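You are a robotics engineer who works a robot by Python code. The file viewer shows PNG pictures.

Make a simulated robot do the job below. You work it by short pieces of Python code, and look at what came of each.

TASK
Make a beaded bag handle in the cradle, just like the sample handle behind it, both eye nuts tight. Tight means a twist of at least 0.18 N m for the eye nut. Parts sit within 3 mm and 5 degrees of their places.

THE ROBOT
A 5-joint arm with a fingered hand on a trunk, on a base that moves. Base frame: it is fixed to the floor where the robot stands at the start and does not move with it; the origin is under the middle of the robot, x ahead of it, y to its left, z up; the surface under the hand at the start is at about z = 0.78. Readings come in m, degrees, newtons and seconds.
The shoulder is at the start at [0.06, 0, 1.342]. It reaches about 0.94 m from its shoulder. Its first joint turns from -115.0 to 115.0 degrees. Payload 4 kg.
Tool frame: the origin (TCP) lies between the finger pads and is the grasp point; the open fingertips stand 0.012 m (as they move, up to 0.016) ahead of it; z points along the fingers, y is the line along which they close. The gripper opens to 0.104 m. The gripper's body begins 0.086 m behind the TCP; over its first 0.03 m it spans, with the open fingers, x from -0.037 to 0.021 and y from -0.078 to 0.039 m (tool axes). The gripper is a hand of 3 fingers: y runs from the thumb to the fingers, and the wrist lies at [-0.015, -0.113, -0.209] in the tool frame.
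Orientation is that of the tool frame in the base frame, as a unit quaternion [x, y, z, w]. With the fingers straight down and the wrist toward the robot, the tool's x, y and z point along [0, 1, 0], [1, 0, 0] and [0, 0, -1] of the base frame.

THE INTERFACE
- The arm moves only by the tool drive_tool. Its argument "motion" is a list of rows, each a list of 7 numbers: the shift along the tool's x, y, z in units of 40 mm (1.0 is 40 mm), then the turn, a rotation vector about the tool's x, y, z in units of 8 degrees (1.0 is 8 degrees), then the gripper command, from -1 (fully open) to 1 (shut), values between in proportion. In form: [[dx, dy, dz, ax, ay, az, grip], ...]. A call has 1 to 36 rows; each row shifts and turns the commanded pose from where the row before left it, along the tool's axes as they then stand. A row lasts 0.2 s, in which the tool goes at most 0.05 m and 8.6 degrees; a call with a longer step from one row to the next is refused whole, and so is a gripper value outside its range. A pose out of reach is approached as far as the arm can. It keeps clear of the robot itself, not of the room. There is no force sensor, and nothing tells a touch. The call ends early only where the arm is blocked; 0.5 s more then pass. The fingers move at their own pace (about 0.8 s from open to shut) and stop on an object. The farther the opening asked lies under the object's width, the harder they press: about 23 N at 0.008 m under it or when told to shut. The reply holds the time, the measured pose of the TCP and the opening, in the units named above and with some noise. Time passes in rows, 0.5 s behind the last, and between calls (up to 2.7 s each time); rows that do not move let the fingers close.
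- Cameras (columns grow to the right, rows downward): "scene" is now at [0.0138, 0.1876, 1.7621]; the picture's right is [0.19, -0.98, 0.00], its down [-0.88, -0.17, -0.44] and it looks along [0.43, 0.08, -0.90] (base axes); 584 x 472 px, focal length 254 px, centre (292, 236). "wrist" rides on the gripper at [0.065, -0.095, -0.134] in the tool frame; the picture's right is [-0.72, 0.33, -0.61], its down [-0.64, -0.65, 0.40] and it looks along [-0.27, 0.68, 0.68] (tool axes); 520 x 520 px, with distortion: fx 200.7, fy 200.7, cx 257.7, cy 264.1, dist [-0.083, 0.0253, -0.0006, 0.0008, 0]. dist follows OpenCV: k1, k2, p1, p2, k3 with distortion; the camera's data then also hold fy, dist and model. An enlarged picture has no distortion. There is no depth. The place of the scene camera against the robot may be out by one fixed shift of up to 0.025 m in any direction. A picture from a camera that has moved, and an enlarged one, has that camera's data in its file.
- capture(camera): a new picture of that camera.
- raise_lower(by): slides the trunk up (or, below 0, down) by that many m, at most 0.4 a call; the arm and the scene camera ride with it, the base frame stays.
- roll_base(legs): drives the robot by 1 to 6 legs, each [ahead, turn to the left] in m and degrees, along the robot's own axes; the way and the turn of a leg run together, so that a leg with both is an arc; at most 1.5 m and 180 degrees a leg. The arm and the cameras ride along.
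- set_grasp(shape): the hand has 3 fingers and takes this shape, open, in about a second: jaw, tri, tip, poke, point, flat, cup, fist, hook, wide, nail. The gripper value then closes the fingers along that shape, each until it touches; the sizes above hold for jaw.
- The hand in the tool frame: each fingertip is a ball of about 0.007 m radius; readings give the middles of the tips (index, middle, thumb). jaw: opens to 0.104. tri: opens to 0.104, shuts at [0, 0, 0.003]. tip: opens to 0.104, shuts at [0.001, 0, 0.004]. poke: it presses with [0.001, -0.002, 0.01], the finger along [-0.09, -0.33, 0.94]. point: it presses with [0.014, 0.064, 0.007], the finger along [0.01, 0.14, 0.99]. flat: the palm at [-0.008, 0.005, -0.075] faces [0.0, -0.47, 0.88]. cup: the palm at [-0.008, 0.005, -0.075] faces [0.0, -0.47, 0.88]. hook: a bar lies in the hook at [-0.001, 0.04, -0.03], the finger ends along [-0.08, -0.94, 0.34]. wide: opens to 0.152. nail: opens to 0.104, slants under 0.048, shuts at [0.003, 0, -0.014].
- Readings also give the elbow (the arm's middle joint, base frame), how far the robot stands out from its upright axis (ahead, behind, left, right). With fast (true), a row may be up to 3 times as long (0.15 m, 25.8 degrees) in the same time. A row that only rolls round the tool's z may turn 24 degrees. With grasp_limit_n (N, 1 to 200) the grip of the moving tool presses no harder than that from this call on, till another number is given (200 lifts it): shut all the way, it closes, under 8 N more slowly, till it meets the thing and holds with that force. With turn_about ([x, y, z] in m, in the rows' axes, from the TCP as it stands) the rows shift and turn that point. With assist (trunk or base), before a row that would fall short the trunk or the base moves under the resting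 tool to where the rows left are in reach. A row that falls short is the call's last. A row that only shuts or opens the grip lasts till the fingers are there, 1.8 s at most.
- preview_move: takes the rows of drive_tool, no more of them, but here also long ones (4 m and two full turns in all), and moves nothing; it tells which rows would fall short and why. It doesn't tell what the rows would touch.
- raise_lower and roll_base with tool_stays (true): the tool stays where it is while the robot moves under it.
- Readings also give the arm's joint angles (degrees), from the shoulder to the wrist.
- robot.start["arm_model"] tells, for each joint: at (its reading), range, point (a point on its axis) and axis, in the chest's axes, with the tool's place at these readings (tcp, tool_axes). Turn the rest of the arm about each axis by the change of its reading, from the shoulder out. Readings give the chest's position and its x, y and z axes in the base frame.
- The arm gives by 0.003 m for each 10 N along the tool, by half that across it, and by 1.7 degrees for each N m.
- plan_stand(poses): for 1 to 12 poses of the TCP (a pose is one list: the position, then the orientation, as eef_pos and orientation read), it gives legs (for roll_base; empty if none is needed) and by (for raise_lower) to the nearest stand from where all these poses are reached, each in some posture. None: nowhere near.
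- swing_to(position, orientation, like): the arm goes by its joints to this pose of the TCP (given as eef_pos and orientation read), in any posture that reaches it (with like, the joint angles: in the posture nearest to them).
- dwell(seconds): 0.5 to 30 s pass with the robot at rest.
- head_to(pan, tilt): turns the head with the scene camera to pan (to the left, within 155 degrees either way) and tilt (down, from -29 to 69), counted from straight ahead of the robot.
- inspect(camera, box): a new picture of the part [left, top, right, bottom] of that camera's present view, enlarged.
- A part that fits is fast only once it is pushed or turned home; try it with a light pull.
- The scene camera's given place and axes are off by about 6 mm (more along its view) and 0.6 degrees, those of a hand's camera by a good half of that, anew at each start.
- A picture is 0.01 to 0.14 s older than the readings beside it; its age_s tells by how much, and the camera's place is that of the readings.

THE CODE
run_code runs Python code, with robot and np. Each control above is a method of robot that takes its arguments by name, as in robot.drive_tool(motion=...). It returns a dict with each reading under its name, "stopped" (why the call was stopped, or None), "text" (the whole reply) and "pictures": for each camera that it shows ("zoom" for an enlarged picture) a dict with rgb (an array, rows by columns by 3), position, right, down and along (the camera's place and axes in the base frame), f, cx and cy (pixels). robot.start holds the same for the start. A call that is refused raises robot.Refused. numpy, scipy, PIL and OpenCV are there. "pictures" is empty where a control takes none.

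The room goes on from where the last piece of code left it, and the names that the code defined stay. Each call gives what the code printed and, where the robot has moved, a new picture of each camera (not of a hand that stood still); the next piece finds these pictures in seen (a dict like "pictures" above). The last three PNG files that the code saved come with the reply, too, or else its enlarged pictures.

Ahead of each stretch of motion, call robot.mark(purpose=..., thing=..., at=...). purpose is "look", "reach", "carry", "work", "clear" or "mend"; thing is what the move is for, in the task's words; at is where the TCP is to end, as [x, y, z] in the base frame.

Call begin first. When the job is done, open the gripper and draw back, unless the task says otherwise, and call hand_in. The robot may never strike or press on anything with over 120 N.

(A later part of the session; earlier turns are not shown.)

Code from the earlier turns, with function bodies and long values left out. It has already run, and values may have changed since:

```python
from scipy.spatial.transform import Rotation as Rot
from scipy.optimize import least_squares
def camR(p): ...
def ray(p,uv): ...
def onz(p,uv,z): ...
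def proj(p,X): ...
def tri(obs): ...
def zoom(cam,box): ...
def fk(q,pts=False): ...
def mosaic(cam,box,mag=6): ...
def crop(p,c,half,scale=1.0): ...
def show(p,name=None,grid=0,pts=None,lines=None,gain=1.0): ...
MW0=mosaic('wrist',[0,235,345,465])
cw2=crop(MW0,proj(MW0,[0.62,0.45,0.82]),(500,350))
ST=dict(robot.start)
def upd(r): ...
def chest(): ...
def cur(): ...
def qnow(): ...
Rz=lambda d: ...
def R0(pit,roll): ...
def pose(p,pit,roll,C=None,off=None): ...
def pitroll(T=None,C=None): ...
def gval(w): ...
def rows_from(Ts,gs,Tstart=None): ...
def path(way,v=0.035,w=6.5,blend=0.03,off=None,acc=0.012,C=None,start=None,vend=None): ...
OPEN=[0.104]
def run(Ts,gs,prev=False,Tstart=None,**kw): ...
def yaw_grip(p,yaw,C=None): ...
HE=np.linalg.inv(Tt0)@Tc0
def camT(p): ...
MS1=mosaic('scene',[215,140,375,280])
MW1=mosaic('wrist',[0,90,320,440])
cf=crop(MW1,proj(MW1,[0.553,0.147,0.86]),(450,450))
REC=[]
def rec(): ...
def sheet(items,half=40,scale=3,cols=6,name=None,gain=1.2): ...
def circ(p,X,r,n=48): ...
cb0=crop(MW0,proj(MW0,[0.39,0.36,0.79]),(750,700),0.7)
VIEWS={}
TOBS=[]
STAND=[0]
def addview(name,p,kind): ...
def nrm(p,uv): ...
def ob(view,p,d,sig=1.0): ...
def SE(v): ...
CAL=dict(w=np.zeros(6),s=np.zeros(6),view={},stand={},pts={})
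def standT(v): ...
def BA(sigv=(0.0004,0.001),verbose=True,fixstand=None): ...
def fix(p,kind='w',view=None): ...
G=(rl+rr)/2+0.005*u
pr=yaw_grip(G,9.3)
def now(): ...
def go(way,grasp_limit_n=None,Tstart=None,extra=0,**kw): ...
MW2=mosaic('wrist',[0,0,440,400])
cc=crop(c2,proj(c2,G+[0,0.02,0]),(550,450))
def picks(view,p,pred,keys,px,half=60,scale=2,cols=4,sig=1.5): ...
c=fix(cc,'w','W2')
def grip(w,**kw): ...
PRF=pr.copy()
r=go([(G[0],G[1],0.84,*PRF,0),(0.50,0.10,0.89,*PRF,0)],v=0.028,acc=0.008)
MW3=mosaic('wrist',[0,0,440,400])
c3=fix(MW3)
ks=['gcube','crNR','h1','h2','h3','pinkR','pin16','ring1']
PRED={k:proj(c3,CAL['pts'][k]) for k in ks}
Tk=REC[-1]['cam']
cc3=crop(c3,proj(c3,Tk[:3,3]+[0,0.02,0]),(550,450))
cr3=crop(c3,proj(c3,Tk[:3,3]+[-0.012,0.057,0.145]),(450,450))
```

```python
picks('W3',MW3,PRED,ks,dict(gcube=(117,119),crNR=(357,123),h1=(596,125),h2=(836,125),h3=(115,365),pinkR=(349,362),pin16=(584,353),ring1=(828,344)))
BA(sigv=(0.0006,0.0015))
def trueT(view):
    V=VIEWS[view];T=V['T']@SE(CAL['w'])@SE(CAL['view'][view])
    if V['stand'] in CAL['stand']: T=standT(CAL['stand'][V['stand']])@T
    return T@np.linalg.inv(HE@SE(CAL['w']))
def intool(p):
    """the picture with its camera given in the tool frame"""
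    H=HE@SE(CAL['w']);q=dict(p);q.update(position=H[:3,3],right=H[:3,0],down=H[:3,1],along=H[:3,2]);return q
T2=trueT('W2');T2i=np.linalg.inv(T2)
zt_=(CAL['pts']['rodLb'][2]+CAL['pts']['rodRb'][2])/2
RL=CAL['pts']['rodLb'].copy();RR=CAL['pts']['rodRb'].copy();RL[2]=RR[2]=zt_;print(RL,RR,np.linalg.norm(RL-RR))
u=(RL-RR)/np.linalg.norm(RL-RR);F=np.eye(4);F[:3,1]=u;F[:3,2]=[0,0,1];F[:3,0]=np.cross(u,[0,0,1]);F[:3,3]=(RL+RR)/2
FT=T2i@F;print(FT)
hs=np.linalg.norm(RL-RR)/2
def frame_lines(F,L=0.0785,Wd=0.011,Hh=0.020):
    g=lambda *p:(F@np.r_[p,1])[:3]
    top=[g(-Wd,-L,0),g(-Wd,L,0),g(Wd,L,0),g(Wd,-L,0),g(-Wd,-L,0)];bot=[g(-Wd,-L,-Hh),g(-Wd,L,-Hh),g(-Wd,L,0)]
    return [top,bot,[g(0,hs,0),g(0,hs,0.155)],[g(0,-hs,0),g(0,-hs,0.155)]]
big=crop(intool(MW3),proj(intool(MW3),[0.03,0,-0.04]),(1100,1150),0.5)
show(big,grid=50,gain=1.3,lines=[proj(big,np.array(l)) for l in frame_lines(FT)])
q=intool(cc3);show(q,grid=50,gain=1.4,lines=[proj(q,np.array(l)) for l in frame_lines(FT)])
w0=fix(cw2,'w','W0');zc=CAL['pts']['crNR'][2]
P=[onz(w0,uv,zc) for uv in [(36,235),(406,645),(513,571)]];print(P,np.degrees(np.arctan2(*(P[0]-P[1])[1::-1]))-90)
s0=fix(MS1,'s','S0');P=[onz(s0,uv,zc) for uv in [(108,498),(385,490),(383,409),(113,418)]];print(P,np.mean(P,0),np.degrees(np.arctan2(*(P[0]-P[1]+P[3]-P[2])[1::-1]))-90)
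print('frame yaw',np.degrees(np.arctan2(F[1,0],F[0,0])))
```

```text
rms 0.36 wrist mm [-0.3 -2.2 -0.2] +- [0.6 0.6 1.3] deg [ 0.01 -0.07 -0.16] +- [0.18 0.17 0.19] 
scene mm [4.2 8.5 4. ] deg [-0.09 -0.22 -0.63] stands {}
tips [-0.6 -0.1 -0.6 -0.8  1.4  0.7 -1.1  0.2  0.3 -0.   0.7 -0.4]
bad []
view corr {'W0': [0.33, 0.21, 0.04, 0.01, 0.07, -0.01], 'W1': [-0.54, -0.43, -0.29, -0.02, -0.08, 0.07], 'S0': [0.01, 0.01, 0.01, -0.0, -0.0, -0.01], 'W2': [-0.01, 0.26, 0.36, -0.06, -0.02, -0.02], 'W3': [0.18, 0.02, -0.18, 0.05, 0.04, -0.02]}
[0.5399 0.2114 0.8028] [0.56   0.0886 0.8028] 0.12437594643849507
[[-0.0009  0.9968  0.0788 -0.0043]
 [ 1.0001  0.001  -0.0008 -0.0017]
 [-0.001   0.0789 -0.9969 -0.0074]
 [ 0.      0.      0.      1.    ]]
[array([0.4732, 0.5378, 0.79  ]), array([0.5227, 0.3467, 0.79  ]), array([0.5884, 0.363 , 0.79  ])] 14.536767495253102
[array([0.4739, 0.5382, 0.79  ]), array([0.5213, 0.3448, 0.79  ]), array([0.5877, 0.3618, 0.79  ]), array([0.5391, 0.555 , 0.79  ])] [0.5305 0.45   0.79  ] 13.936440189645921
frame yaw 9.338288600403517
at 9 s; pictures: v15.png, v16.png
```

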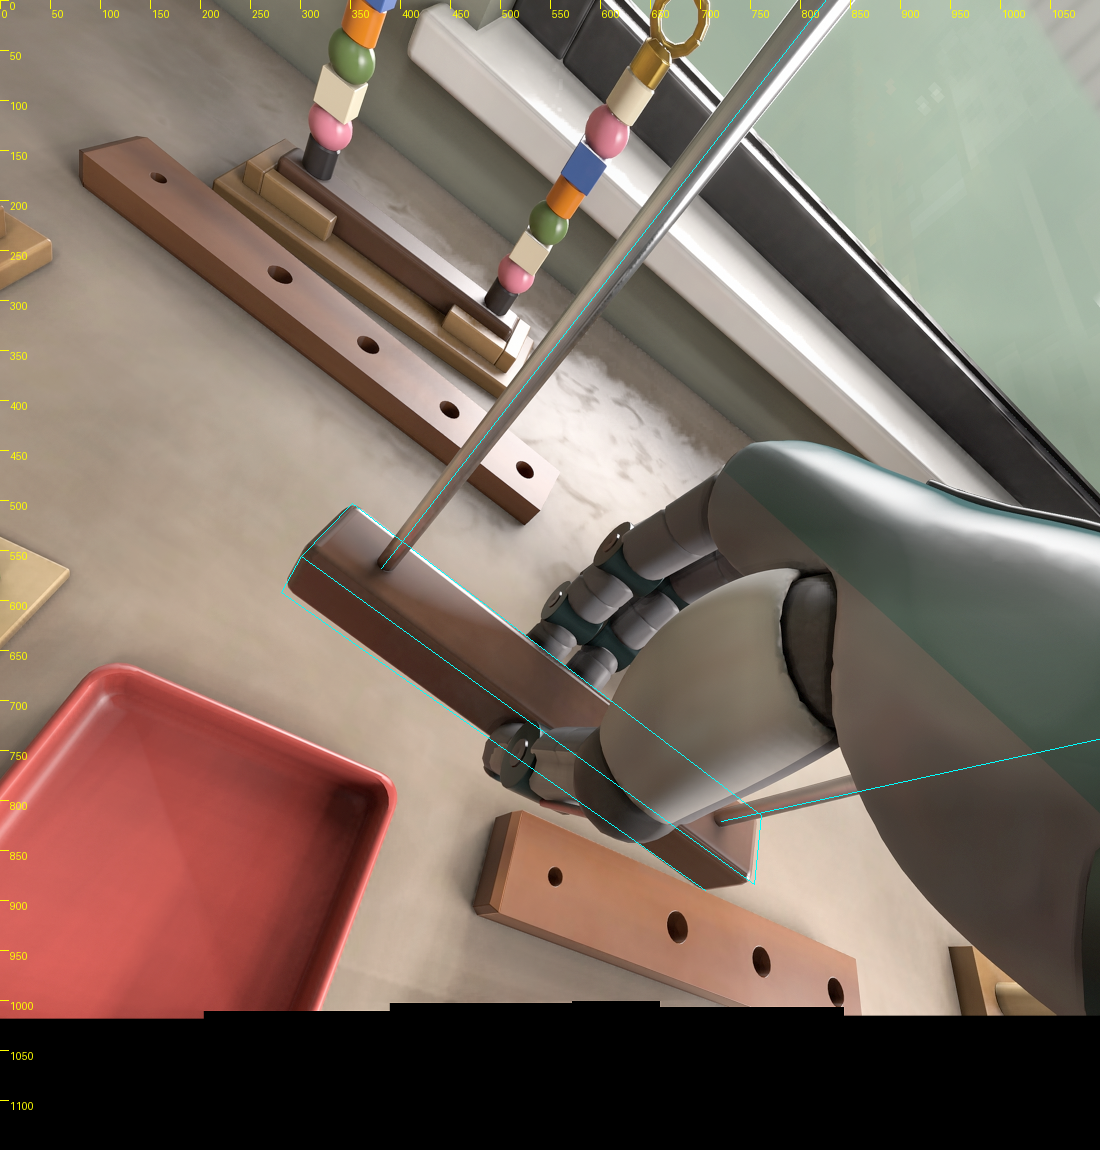

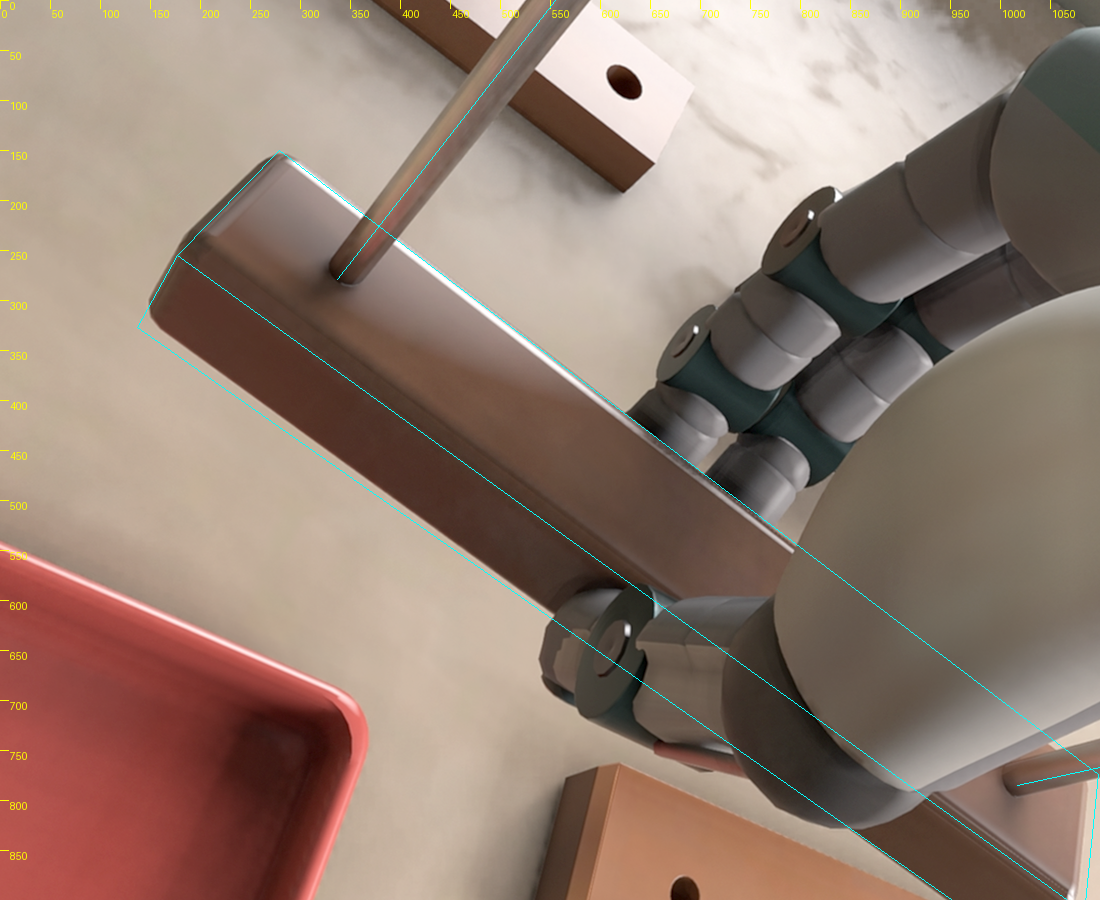

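```python
FT[1,3]=-0.0006
robot.mark(purpose='carry',thing='handle frame to the cradle',at=[0.531,0.45,0.804])
r=upd(robot.roll_base(legs=[[0,-80.1],[-0.2344,0],[0,94.2]]));print(r['text'])
STAND[0]=1
```

```text
t: 18.1
eef_pos: [0.4161, 0.4514, 0.889]
orientation: [0.579, 0.815, 0.022, -0.032]
opening: 0.0188
shape: jaw
fingertips: [[0.0055, 0.0154, 0.0032], [-0.0114, 0.0144, 0.0031], [0.0005, -0.0186, 0.0022]]
joint angles: [-10.4, 64.7, 0.0, 119.6, 0.0, -41.4, 7.4]
elbow: [0.3109, 0.381, 1.4515]
trunk travel left (down, up): [-0.855, 0.135]
robot x, y, heading: [-0.0449, 0.2273, 14.8]
stands out: [0.554, 0.286, 0.326, 0.326]
chest position: [-0.0407, 0.2271, 1.3404]
chest axes: [[0.9673, 0.2536, -0.0001], [-0.2536, 0.9673, -0.0002], [0.0, 0.0002, 1.0]]
head pan, tilt: [11.1, 64.2]
at 18 s; pictures: scene, wrist
```

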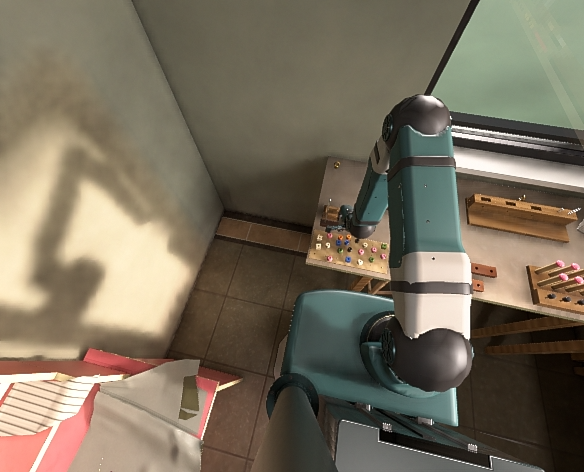

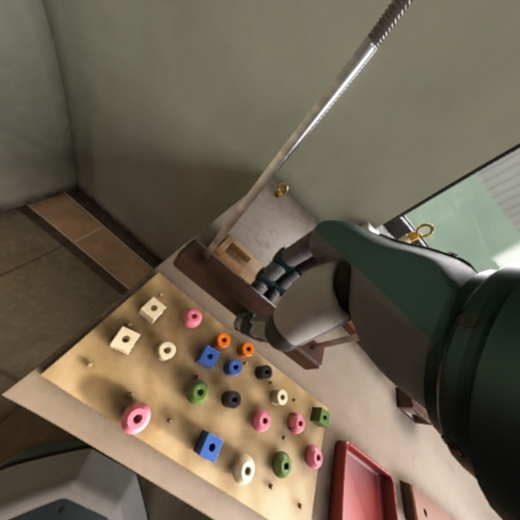

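```python
Tk=rec();print({k:v[:3,3] for k,v in REC[-1].items()})
MW4=mosaic('wrist',[30,170,370,520]);addview('W4',MW4,'w')
MS4=mosaic('scene',[295,150,400,285]);addview('S4',MS4,'s')
ob('S0',MS1,dict(ccylL=(158,651),bcubeF=(219,622),bcyl=(268,609),or1=(226,588),grL=(234,666),pinkM=(357,645),grR=(425,676),ccylR=(377,598)),1.5)
ob('W0',cb0,dict(ccylL=(345,247),bcubeF=(476,314),bcyl=(550,372),or1=(543,304),grL=(392,368),pinkM=(585,533),grR=(606,687),ccylR=(688,512)),2)
BA(sigv=(0.0006,0.0015),verbose=False,fixstand=0)
BEADS=['ccubeN','ccubeF','ccylL','pinkF','pinkN','grL','bcubeF','bcubeN','or1','or2','bcyl','blk1','blk2','pinkM','cball','ccylR','crack','grR','pinkR','gcube']
c4=fix(MW4);s4=fix(MS4,'s');ks=BEADS+['ring1','pin16']
PRED={k:proj(c4,CAL['pts'][k]) for k in ks};PREDS={k:proj(s4,CAL['pts'][k]) for k in ks}
sheet([(MW4,PRED[k],k) for k in ks],half=64,scale=1.5,cols=6,gain=1.1)
sheet([(MS4,PREDS[k],k) for k in ks],half=24,scale=4,cols=6,gain=1.1)
show(MS4,grid=50,gain=1.2)
```

```text
{'cam': array([0.4185, 0.451 , 0.8895]), 'eef': array([0.4161, 0.4514, 0.889 ]), 'cmd': array([0.5 , 0.1 , 0.89]), 'fk': array([0.4158, 0.4502, 0.8876])}
at 18 s; pictures: v17.png, v18.png, v19.png
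```

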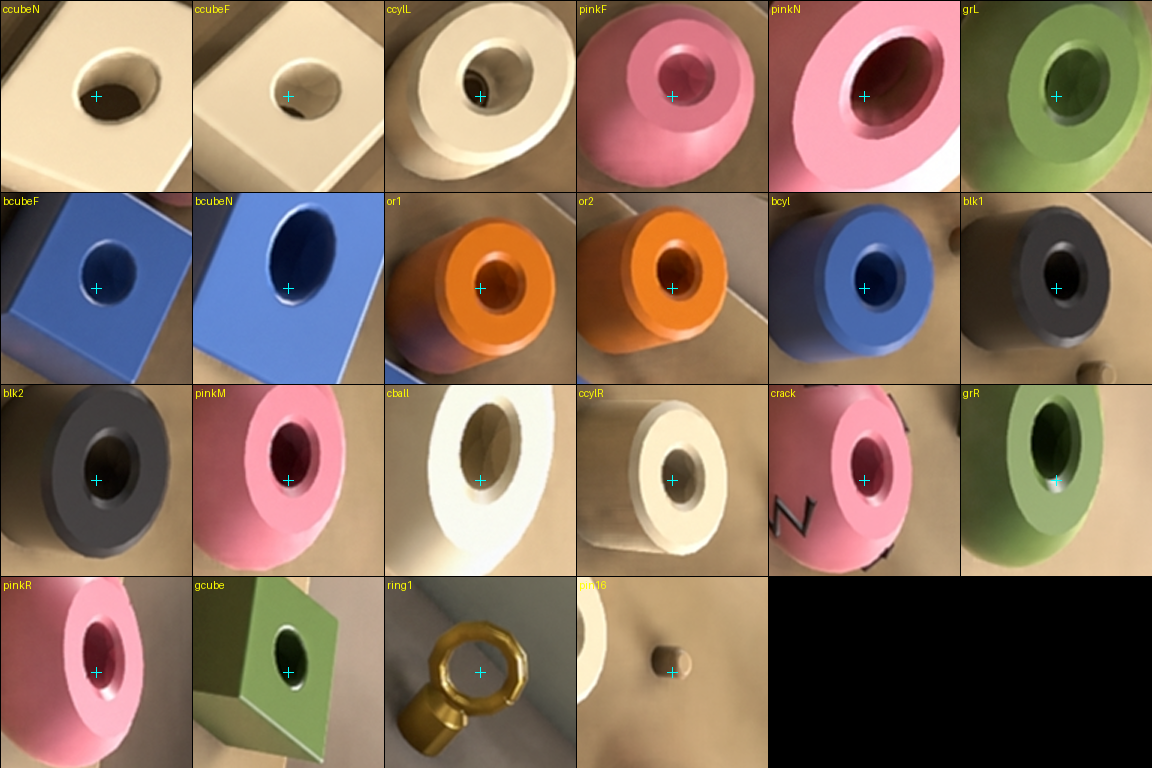

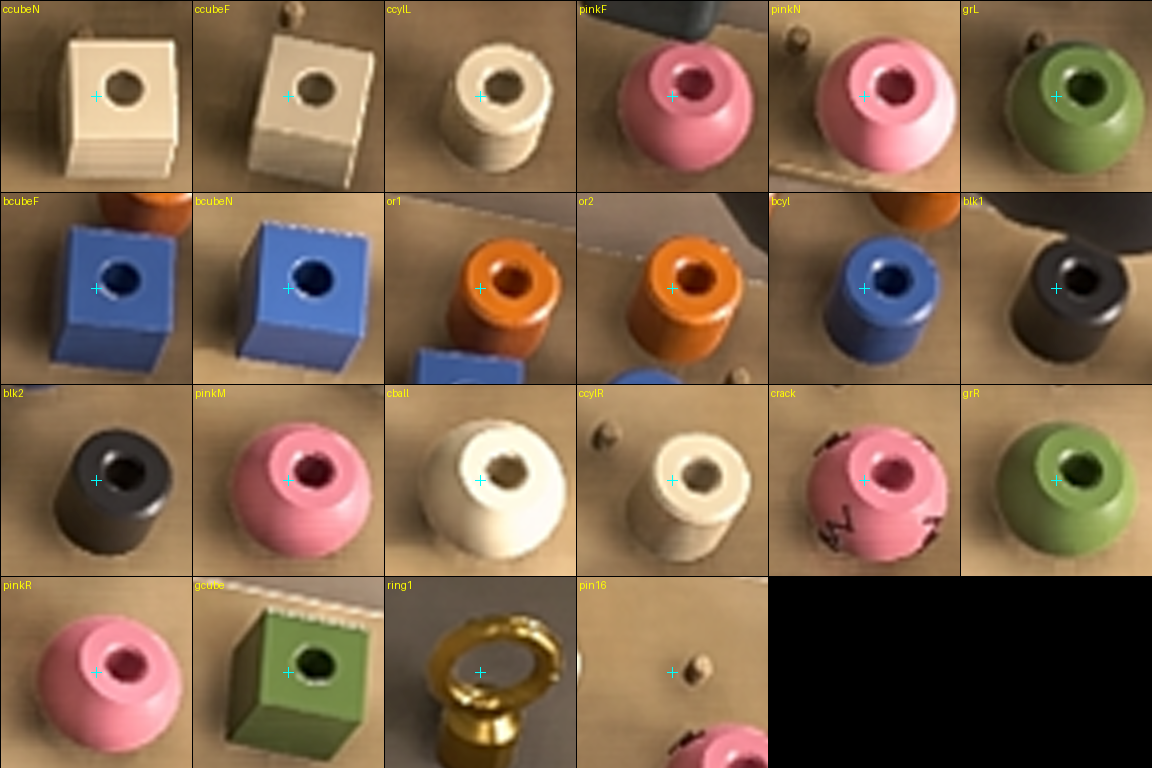

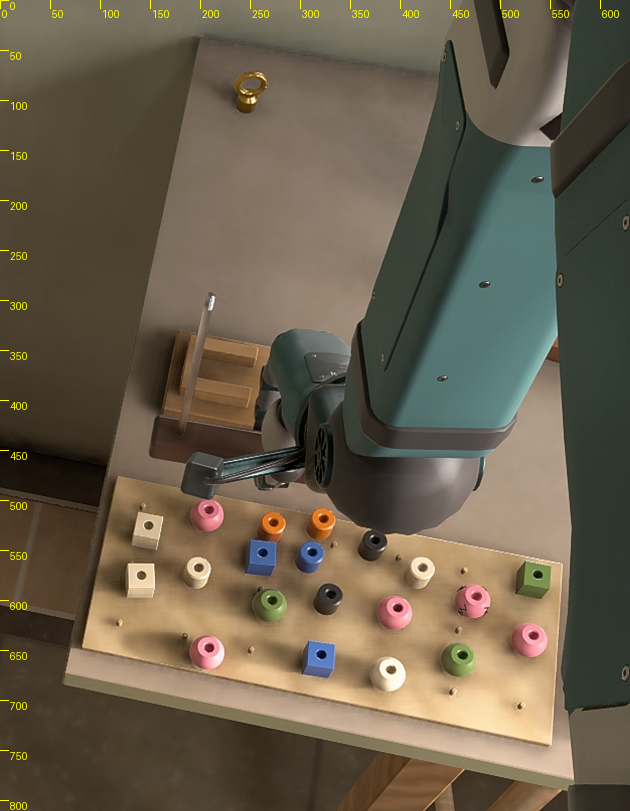

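```python
w=[(117,86),(306,89),(497,77),(686,76),(891,83),(1073,82),(107,272),(302,253),(497,284),(679,271),(880,278),(1066,275),(112,467),(295,456),(490,446),(683,477),(871,467),(1056,441),(104,657),(291,657),(479,668),(683,662)]
s=[(124,88),(316,88),(503,86),(693,83),(895,85),(1086,87),(120,278),(312,277),(511,279),(694,278),(891,279),(1080,279),(124,471),(314,469),(507,470),(702,475),(892,473),(1081,469),(126,663),(315,663),(496,662),(699,664)]
picks('W4',MW4,PRED,ks,dict(zip(ks,w)),half=64,scale=1.5,cols=6,sig=1.5)
picks('S4',MS4,PREDS,ks,dict(zip(ks,s)),half=24,scale=4,cols=6,sig=0.7)
BA(sigv=(0.0006,0.0015))
for k in BEADS+['crNR','ring1']: print(k,CAL['pts'][k],(CAL['sd'][k]*1e3).round(1))
zc=CAL['pts']['crNR'][2]
s0=fix(MS1,'s','S0');P=[onz(s0,uv,zc) for uv in [(108,498),(385,490),(383,409),(113,418)]];CC=np.mean(P,0);CY=np.degrees(np.arctan2(*(P[0]-P[1]+P[3]-P[2])[1::-1]))-90;print(CC,CY)
def cradle_lines(C,yaw,L=0.080,Wd=0.0115,h=0.012,t=0.009,ln=0.04):
    R=Rz(yaw);g=lambda *p:C+R@np.array(p);out=[]
    for sg in (1,-1):
        out.append([g(-Wd,sg*(L-ln),h),g(-Wd,sg*L,h),g(Wd,sg*L,h),g(Wd,sg*(L-ln),h),g(Wd,sg*(L-ln),0),g(Wd,sg*L,0)])
    out.append([g(-0.035,-0.1,0),g(-0.035,0.1,0),g(0.035,0.1,0),g(0.035,-0.1,0),g(-0.035,-0.1,0)])
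    return out
for p,v,k,hf,sc in [(MW0,'W0','w',(300,260),1.8),(MW1,'W1','w',(620,420),0.9),(MS1,'S0','s',(160,70),3.5)]:
    c=fix(p,k,v);c=crop(c,proj(c,CC+([0.01,-0.03,0] if v=='W1' else 0)),hf,sc);globals()['cr'+v]=c;show(c,grid=50,gain=1.3,lines=[proj(c,np.array(l)) for l in cradle_lines(CC,CY)])
```

```text
rms 0.33 wrist mm [-0.4 -2.3  0. ] +- [0.6 0.6 1.3] deg [-0.03 -0.03 -0.09] +- [0.18 0.15 0.16] 
scene mm [ 3.4 10.7  4.8] deg [ 0.05 -0.26 -0.55] stands {0: array([ 0.0019, -0.0009,  0.0002])}
tips [-0.6 -0.2 -0.6 -0.8  1.4  0.8 -1.2  0.2  0.3 -0.1  0.7 -0.3]
bad []
view corr {'S0': [0.2, 0.02, -0.03, -0.01, 0.06, -0.01], 'W2': [-0.07, 0.18, 0.42, -0.06, -0.03, -0.03], 'W3': [0.08, -0.03, -0.29, 0.03, 0.03, -0.02], 'W4': [0.1, 0.16, 0.1, 0.01, 0.02, -0.01], 'S4': [-0.2, -0.01, 0.04, 0.01, -0.07, 0.0]}
ccubeN [0.3415 0.4972 0.8027] [1.1 0.9 1.6]
ccubeF [0.3781 0.508  0.8031] [1.2 0.9 1.7]
ccylL [0.3643 0.4646 0.8028] [1.1 0.8 1.6]
pinkF [0.4081 0.4754 0.8026] [1.2 0.8 1.7]
pinkN [0.3135 0.4358 0.8024] [1.  0.9 1.4]
grL [0.364  0.411  0.8024] [1.  0.9 1.4]
bcubeF [0.3941 0.4298 0.8026] [1.1 0.8 1.5]
bcubeN [0.3422 0.3675 0.8031] [1.  0.9 1.3]
or1 [0.4188 0.4318 0.8023] [1.2 0.8 1.6]
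or2 [0.4369 0.4018 0.8028] [1.2 0.9 1.5]
bcyl [0.4097 0.3995 0.8025] [1.1 0.9 1.5]
blk1 [0.4374 0.364  0.8028] [1.2 1.  1.5]
blk2 [0.3859 0.3771 0.8028] [1.1 0.9 1.4]
pinkM [0.3966 0.3333 0.8029] [1.1 1.  1.4]
cball [0.353  0.3224 0.8026] [1.  1.  1.3]
ccylR [0.4324 0.3281 0.8026] [1.1 1.  1.4]
crack [0.4286 0.2887 0.8024] [1.1 1.1 1.3]
grR [0.3838 0.2835 0.8026] [1.1 1.1 1.3]
pinkR [0.4183 0.2456 0.8026] [1.1 1.2 1.3]
gcube [0.4621 0.2565 0.8026] [1.2 1.2 1.3]
crNR [0.5245 0.3455 0.7897] [1.2 1.2 1.5]
ring1 [0.7724 0.592  0.8059] [2.5 1.7 2.1]
[0.5331 0.4495 0.7897] 13.86280876519551
at 18 s; pictures: v20.png, v21.png, v22.png
```

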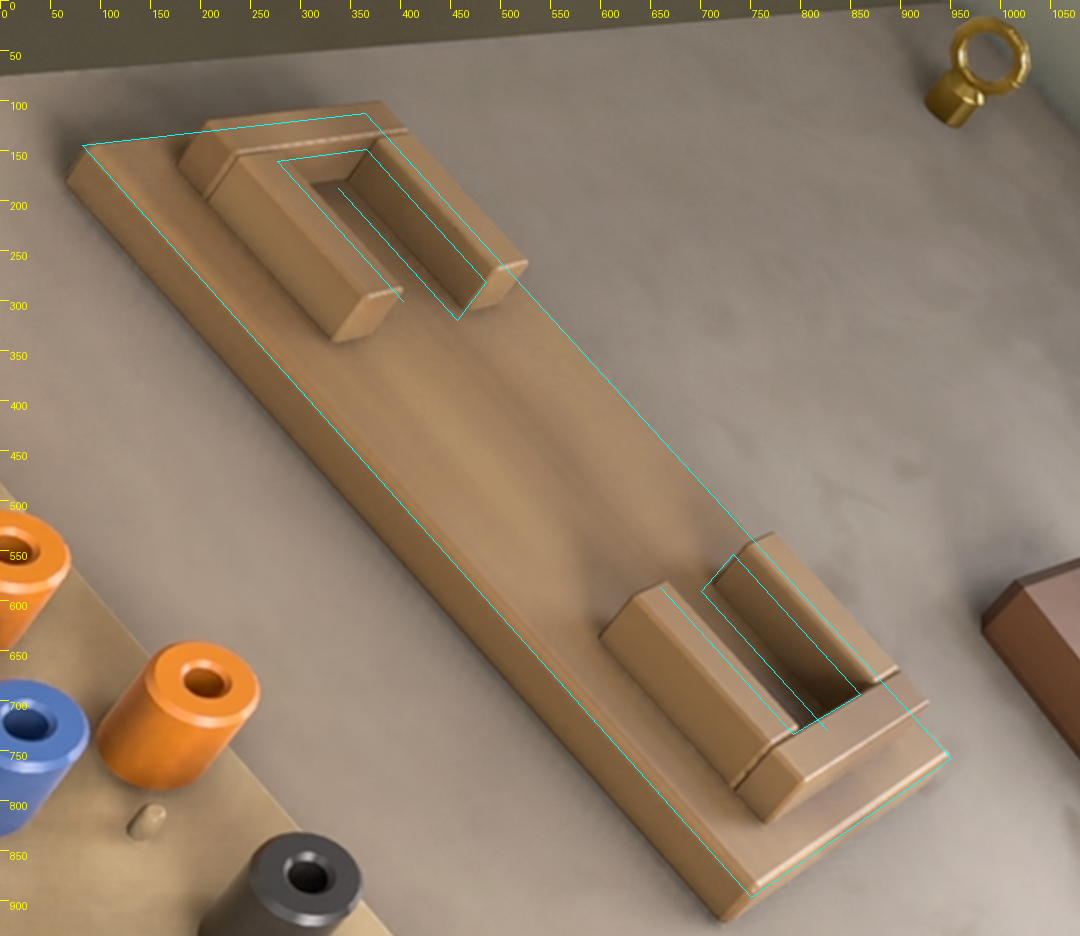

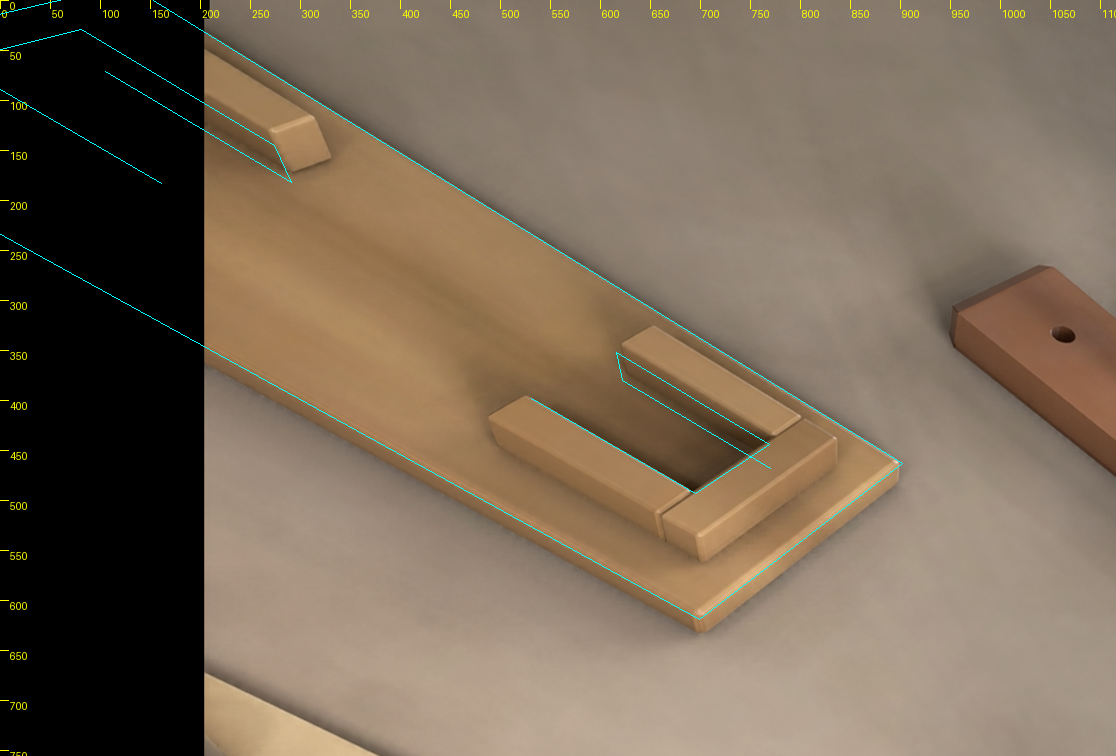

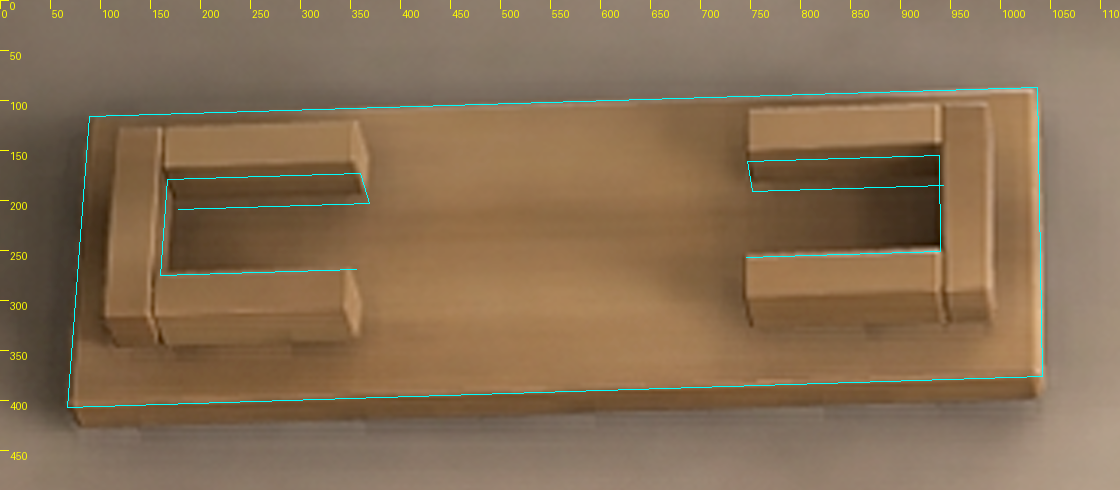

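```python
ob('W0',crW0,dict(pRn=(667,582),pRf=(745,545),pLf=(499,267),pLn=(401,288)),1.5)
ob('W1',crW1,dict(pRn=(527,396),pRf=(623,345),pLf=(271,129)),2)
ob('S0',crS0,dict(pRn=(747,257),pRf=(750,152),pLf=(358,163),pLn=(356,268)),0.8)
BA(sigv=(0.0006,0.0015),verbose=False)
Q=np.array([CAL['pts'][k] for k in('pRn','pRf','pLf','pLn')]);print(Q)
zc=Q[:,2].mean();s0=fix(crS0,'s','S0')
Q2=np.array([onz(s0,uv,zc) for uv in [(941,250),(941,147),(164,169),(158,275)]]);print(Q2,Q2.mean(0),np.linalg.norm(Q2[0]-Q2[3]),np.linalg.norm(Q2[0]-Q2[1]))
CC=(Q.mean(0)+Q2.mean(0))/2;d=Q2[2]+Q2[3]-Q2[0]-Q2[1];CY=np.degrees(np.arctan2(d[1],d[0]))-90;CC[2]=0.7905;print(CC,CY)
Fd=np.eye(4);Fd[:3,:3]=Rz(CY);Fd[:3,3]=CC+[0,0,0.020]
Td=Fd@np.linalg.inv(FT);print(Td)
def nearest(Td,off,wts=(1,1,1)):
    p=(Td@np.r_[off,1])[:3]
    s=least_squares(lambda v:Rot.from_matrix(pose(p,v[0],v[1],off=off)[0][:3,:3]@Td[:3,:3].T).as_rotvec()*wts,pitroll())
    T=pose(p,*s.x,off=off)[0];print('left over deg',np.degrees(Rot.from_matrix(T[:3,:3]@Td[:3,:3].T).as_rotvec()).round(2));return T,s.x
Tp,PRP=nearest(Td,FT[:3,3]);print(Tp[:3,3],PRP)
P_=Tp[:3,3]
r=go([(P_[0]-0.015,P_[1],0.865,*PRP,0),(P_[0],P_[1],P_[2]+0.02,*PRP,0)],v=0.025,acc=0.008,vend=0.005)
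```

```text
[[0.5303 0.4069 0.8047]
 [0.5553 0.4132 0.8041]
 [0.5353 0.4914 0.806 ]
 [0.5099 0.4851 0.8058]]
[[0.529  0.3654 0.8051]
 [0.5528 0.3714 0.8051]
 [0.5133 0.5256 0.8051]
 [0.489  0.5191 0.8051]] [0.521  0.4454 0.8051] 0.1587632937915671 0.024486716310658997
[0.5269 0.4473 0.7905] 14.468065748163596
[[-0.25    0.968  -0.0206  0.5262]
 [ 0.9651  0.2507  0.0761  0.4521]
 [ 0.0789 -0.0009 -0.9969  0.8035]
 [ 0.      0.      0.      1.    ]]
left over deg [-0.05 -0.02 -0.04]
[0.5262 0.4521 0.8035] [142.8117   7.4093]
t 20.3 pos [0.5226 0.4535 0.8225] err mm [-3.6  1.4 -1. ] deg [-0.23  0.17  0.25] open 0.0182
   cam-cmd mm [-2.   0.2  0.9] deg [-0.16  0.07  0.19] 10 rows
at 20 s; pictures: scene, wrist
```

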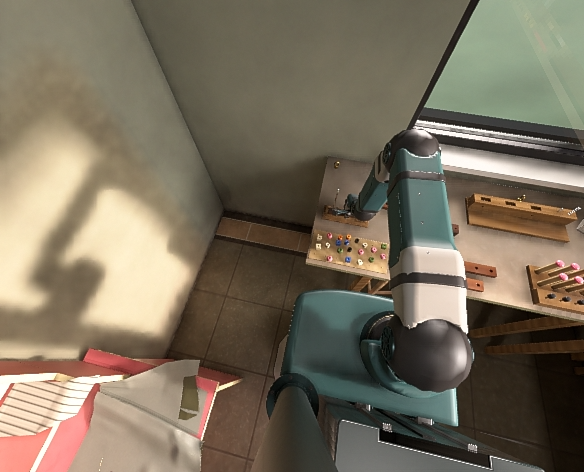

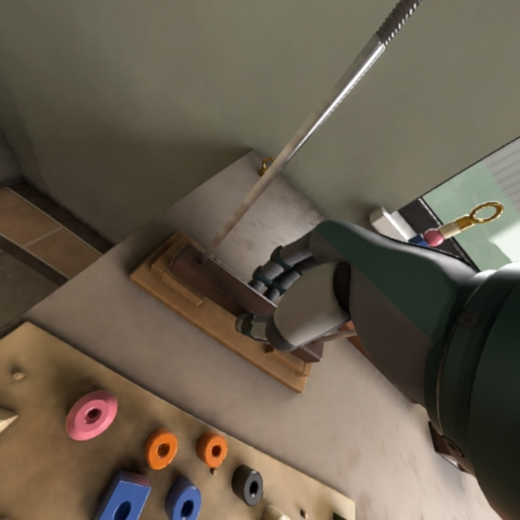

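```python
def V(p,view):
    v=VIEWS[view];T=v['T']@SE(CAL[v['kind']])@SE(CAL['view'].get(view,np.zeros(6)))
    if v['stand'] in CAL['stand']: T=standT(CAL['stand'][v['stand']])@T
    q=dict(p);q.update(position=T[:3,3],right=T[:3,0],down=T[:3,1],along=T[:3,2]);return q
s0=V(crS0,'S0')
Q2=np.array([onz(s0,uv,zc) for uv in [(941,250),(941,147),(164,169),(158,275)]]);print(Q2,Q2.mean(0),Q.mean(0),np.linalg.norm(Q2[0]-Q2[3]),np.linalg.norm(Q2[0]-Q2[1]))
CC=(Q.mean(0)+Q2.mean(0))/2;d=Q2[2]+Q2[3]-Q2[0]-Q2[1];CY=np.degrees(np.arctan2(d[1],d[0]))-90;CC[2]=0.7905;print(CC,CY)
MW5=mosaic('wrist',[50,170,370,520]);addview('W5',MW5,'w')
c5=V(MW5,'W5');ks=['pinkF','or1','or2','blk1','bcyl','crNR','pLn','pRn']
PRED={k:proj(c5,CAL['pts'][k]) for k in ks}
sheet([(MW5,PRED[k],k) for k in ks],half=60,scale=2,cols=4)
cc5=crop(c5,proj(c5,CC+[0,0.015,0.01]),(640,520),0.9)
show(cc5,grid=50,gain=1.5,lines=[proj(cc5,np.array(l)) for l in cradle_lines(CC,CY,L=0.0805,Wd=0.0127,h=0.0145)]+[proj(intool(cc5),np.array(l)) for l in frame_lines(FT,Wd=0.010)])
```

```text
[[0.5397 0.3685 0.8051]
 [0.5637 0.3743 0.8051]
 [0.5256 0.5303 0.8051]
 [0.5011 0.524  0.8051]] [0.5325 0.4493 0.8051] [0.5327 0.4492 0.8051] 0.1602554100748694 0.02469842462230801
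[0.5326 0.4492 0.7905] 13.82007483582376
at 20 s; pictures: v23.png, v24.png
```

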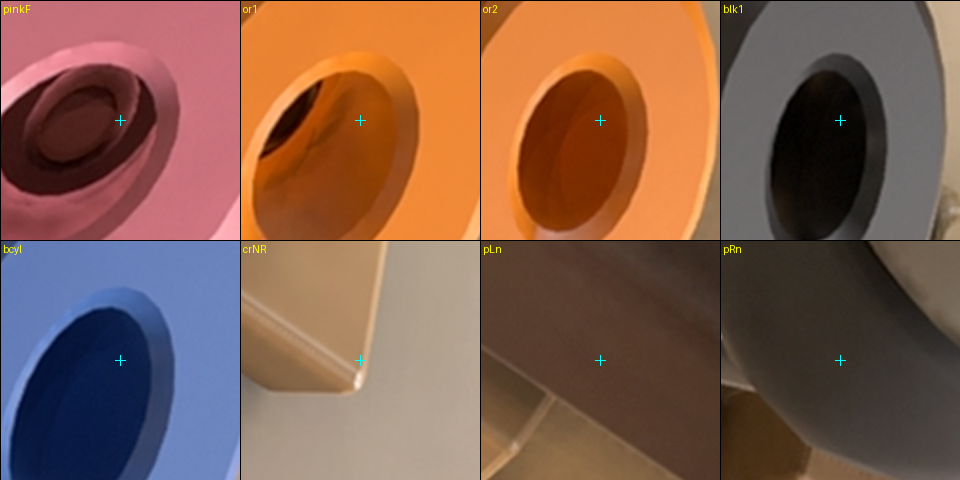

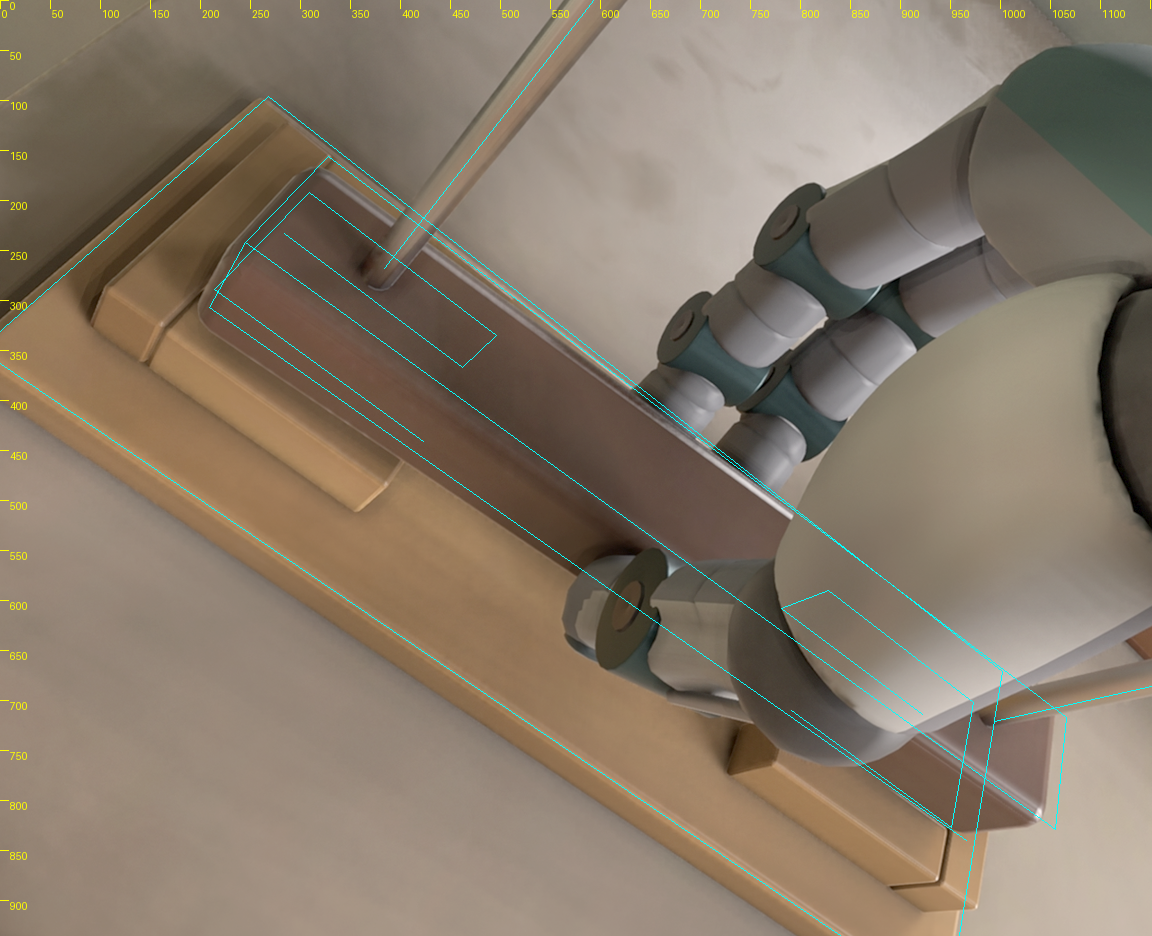

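```python
picks('W5',MW5,PRED,ks,dict(pinkF=(78,134),or1=(331,160),or2=(580,152),blk1=(826,158),bcyl=(88,398),crNR=(360,378)),sig=3)
BA(sigv=(0.001,0.0015))
T5=trueT('W5');print(T5[:3,3],{k:v[:3,3] for k,v in REC[-1].items()})
s0=V(crS0,'S0');Q=np.array([CAL['pts'][k] for k in('pRn','pRf','pLf','pLn')]);zc=Q[:,2].mean()
Q2=np.array([onz(s0,uv,zc) for uv in [(941,250),(941,147),(164,169),(158,275)]]);CC=(Q.mean(0)+Q2.mean(0))/2;CC[2]=zc-0.0143;print(CC,zc)
q=intool(cc5)
def onplane(p,uv,F,axis=2,val=0):
    o,d=ray(p,uv);Fi=np.linalg.inv(F);o=(Fi@np.r_[o,1])[:3];d=Fi[:3,:3]@d;return o+d*(val-o[axis])/d[axis]
for n,uv in dict(rodL=(379,272),rodR=(994,716),far1=(330,173),far2=(790,516),endL=(268,203),endR=(1050,770)).items(): print(n,onplane(q,uv,FT))
for n,uv in dict(b1=(215,335),b2=(575,574),b3=(955,832)).items(): print(n,onplane(q,uv,FT,2,-0.018))
print('rod',onplane(q,(607,0),FT,1,hs))
q3=intool(cc3)
for n,uv in dict(rodL=(346,273),rodR=(1017,780),far1=(300,162),far2=(790,550)).items(): print('before',n,onplane(q3,uv,FT))
```

```text
rms 0.34 wrist mm [-0.4 -2.2  0.1] +- [0.6 0.7 1.4] deg [-0.   -0.03 -0.13] +- [0.19 0.16 0.16] 
scene mm [ 4.5 10.8  5.7] deg [ 0.05 -0.31 -0.59] stands {0: array([ 0.0014, -0.0002,  0.0003])}
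tips [-0.6 -0.2 -0.6 -0.8  1.4  0.9 -1.2  0.2  0.3 -0.   0.7 -0.3]
bad []
view corr {'W2': [-0.04, 0.15, 0.21, -0.05, -0.04, -0.01], 'W3': [0.1, -0.17, -0.45, 0.03, 0.03, -0.02], 'W4': [-0.15, 0.25, -0.3, -0.01, 0.01, 0.0], 'S4': [-0.51, 0.06, 0.1, -0.0, -0.06, 0.01], 'W5': [0.34, 0.11, 0.75, 0.02, -0.01, -0.02]}
[0.5249 0.452  0.824 ] {'cam': array([0.5242, 0.4523, 0.8244]), 'eef': array([0.5226, 0.4535, 0.8225]), 'cmd': array([0.5262, 0.4521, 0.8235]), 'fk': array([0.5224, 0.4508, 0.8217])}
[0.5317 0.4494 0.7913] 0.8055651282457705
rodL [-0.0011  0.0625  0.    ]
rodR [ 0.001  -0.0618  0.    ]
far1 [0.0077 0.0768 0.    ]
far2 [ 0.0086 -0.0129  0.    ]
endL [-0.0029  0.08    0.    ]
endR [-0.001  -0.0758  0.    ]
b1 [-0.0142  0.075  -0.018 ]
b2 [-0.0123  0.0101 -0.018 ]
b3 [-0.0109 -0.0737 -0.018 ]
rod [ 0.2116  0.0622 -0.0973]
before rodL [0.0006 0.0618 0.    ]
before rodR [-0.0004 -0.0618  0.    ]
before far1 [0.0105 0.0755 0.    ]
before far2 [ 0.0083 -0.0127  0.    ]
at 20 s; pictures: none, as the robot has not moved
```

```python
D=np.eye(4);D[:3,:3]=Rz(0.9);D[:3,3]=[0,0.0003,0];FT=FT@D
Fd=np.eye(4);Fd[:3,:3]=Rz(CY);Fd[:3,3]=[CC[0],CC[1],0.8108]
Tp,PRP=nearest(Fd@np.linalg.inv(FT),FT[:3,3]);P_=Tp[:3,3];print(P_,PRP)
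r=go([(P_[0],P_[1],0.8225,*PRP,0),(*P_,*PRP,0)],v=0.008,acc=0.004,blend=0.004,Tstart=T5)
```

```text
left over deg [0.64 0.24 0.49]
[0.5312 0.454  0.8038] [142.8156   8.6266]
t 21.8 pos [0.5305 0.4533 0.805 ] err mm [-0.7 -0.7  1.2] deg [ 0.13 -0.15 -0.3 ] open 0.019
   cam-cmd mm [-0.4  0.4  4.1] deg [ 0.16 -0.17 -0.34] 6 rows
at 22 s; pictures: scene, wrist
```

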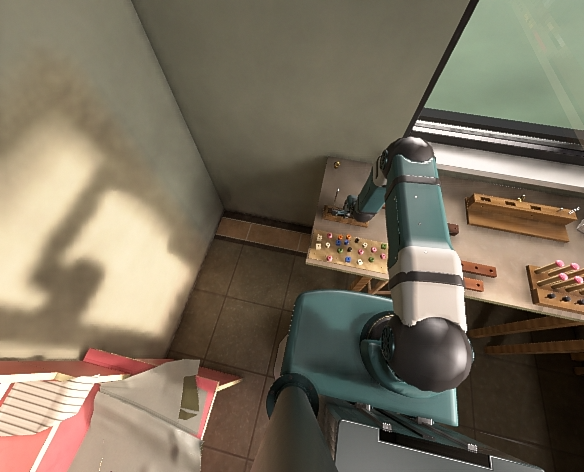

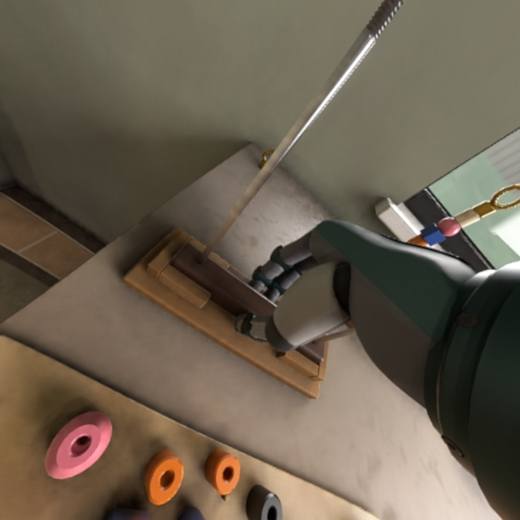

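```python
print({k:v[:3,3] for k,v in REC[-1].items()})
MW6=mosaic('wrist',[40,170,370,520]);addview('W6',MW6,'w')
c6=V(MW6,'W6');ks=['pinkF','or1','or2','blk1','crNR','pLn','pRn','pLf']
PRED={k:proj(c6,CAL['pts'][k]) for k in ks}
sheet([(MW6,PRED[k],k) for k in ks],half=100,scale=1.2,cols=4)
cc6=crop(c6,proj(c6,CC+[0,0.015,0.01]),(700,560),0.85)
show(cc6,grid=50,gain=1.5)
MS6=mosaic('scene',[310,180,380,235]);show(crop(MS6,(210,170),(210,170),2.5),gain=1.4)
```

```text
{'cam': array([0.5308, 0.4544, 0.8079]), 'eef': array([0.5305, 0.4533, 0.805 ]), 'cmd': array([0.5312, 0.454 , 0.8038]), 'fk': array([0.5308, 0.4542, 0.8053])}
at 22 s; pictures: v25.png, v26.png, v27.png
```

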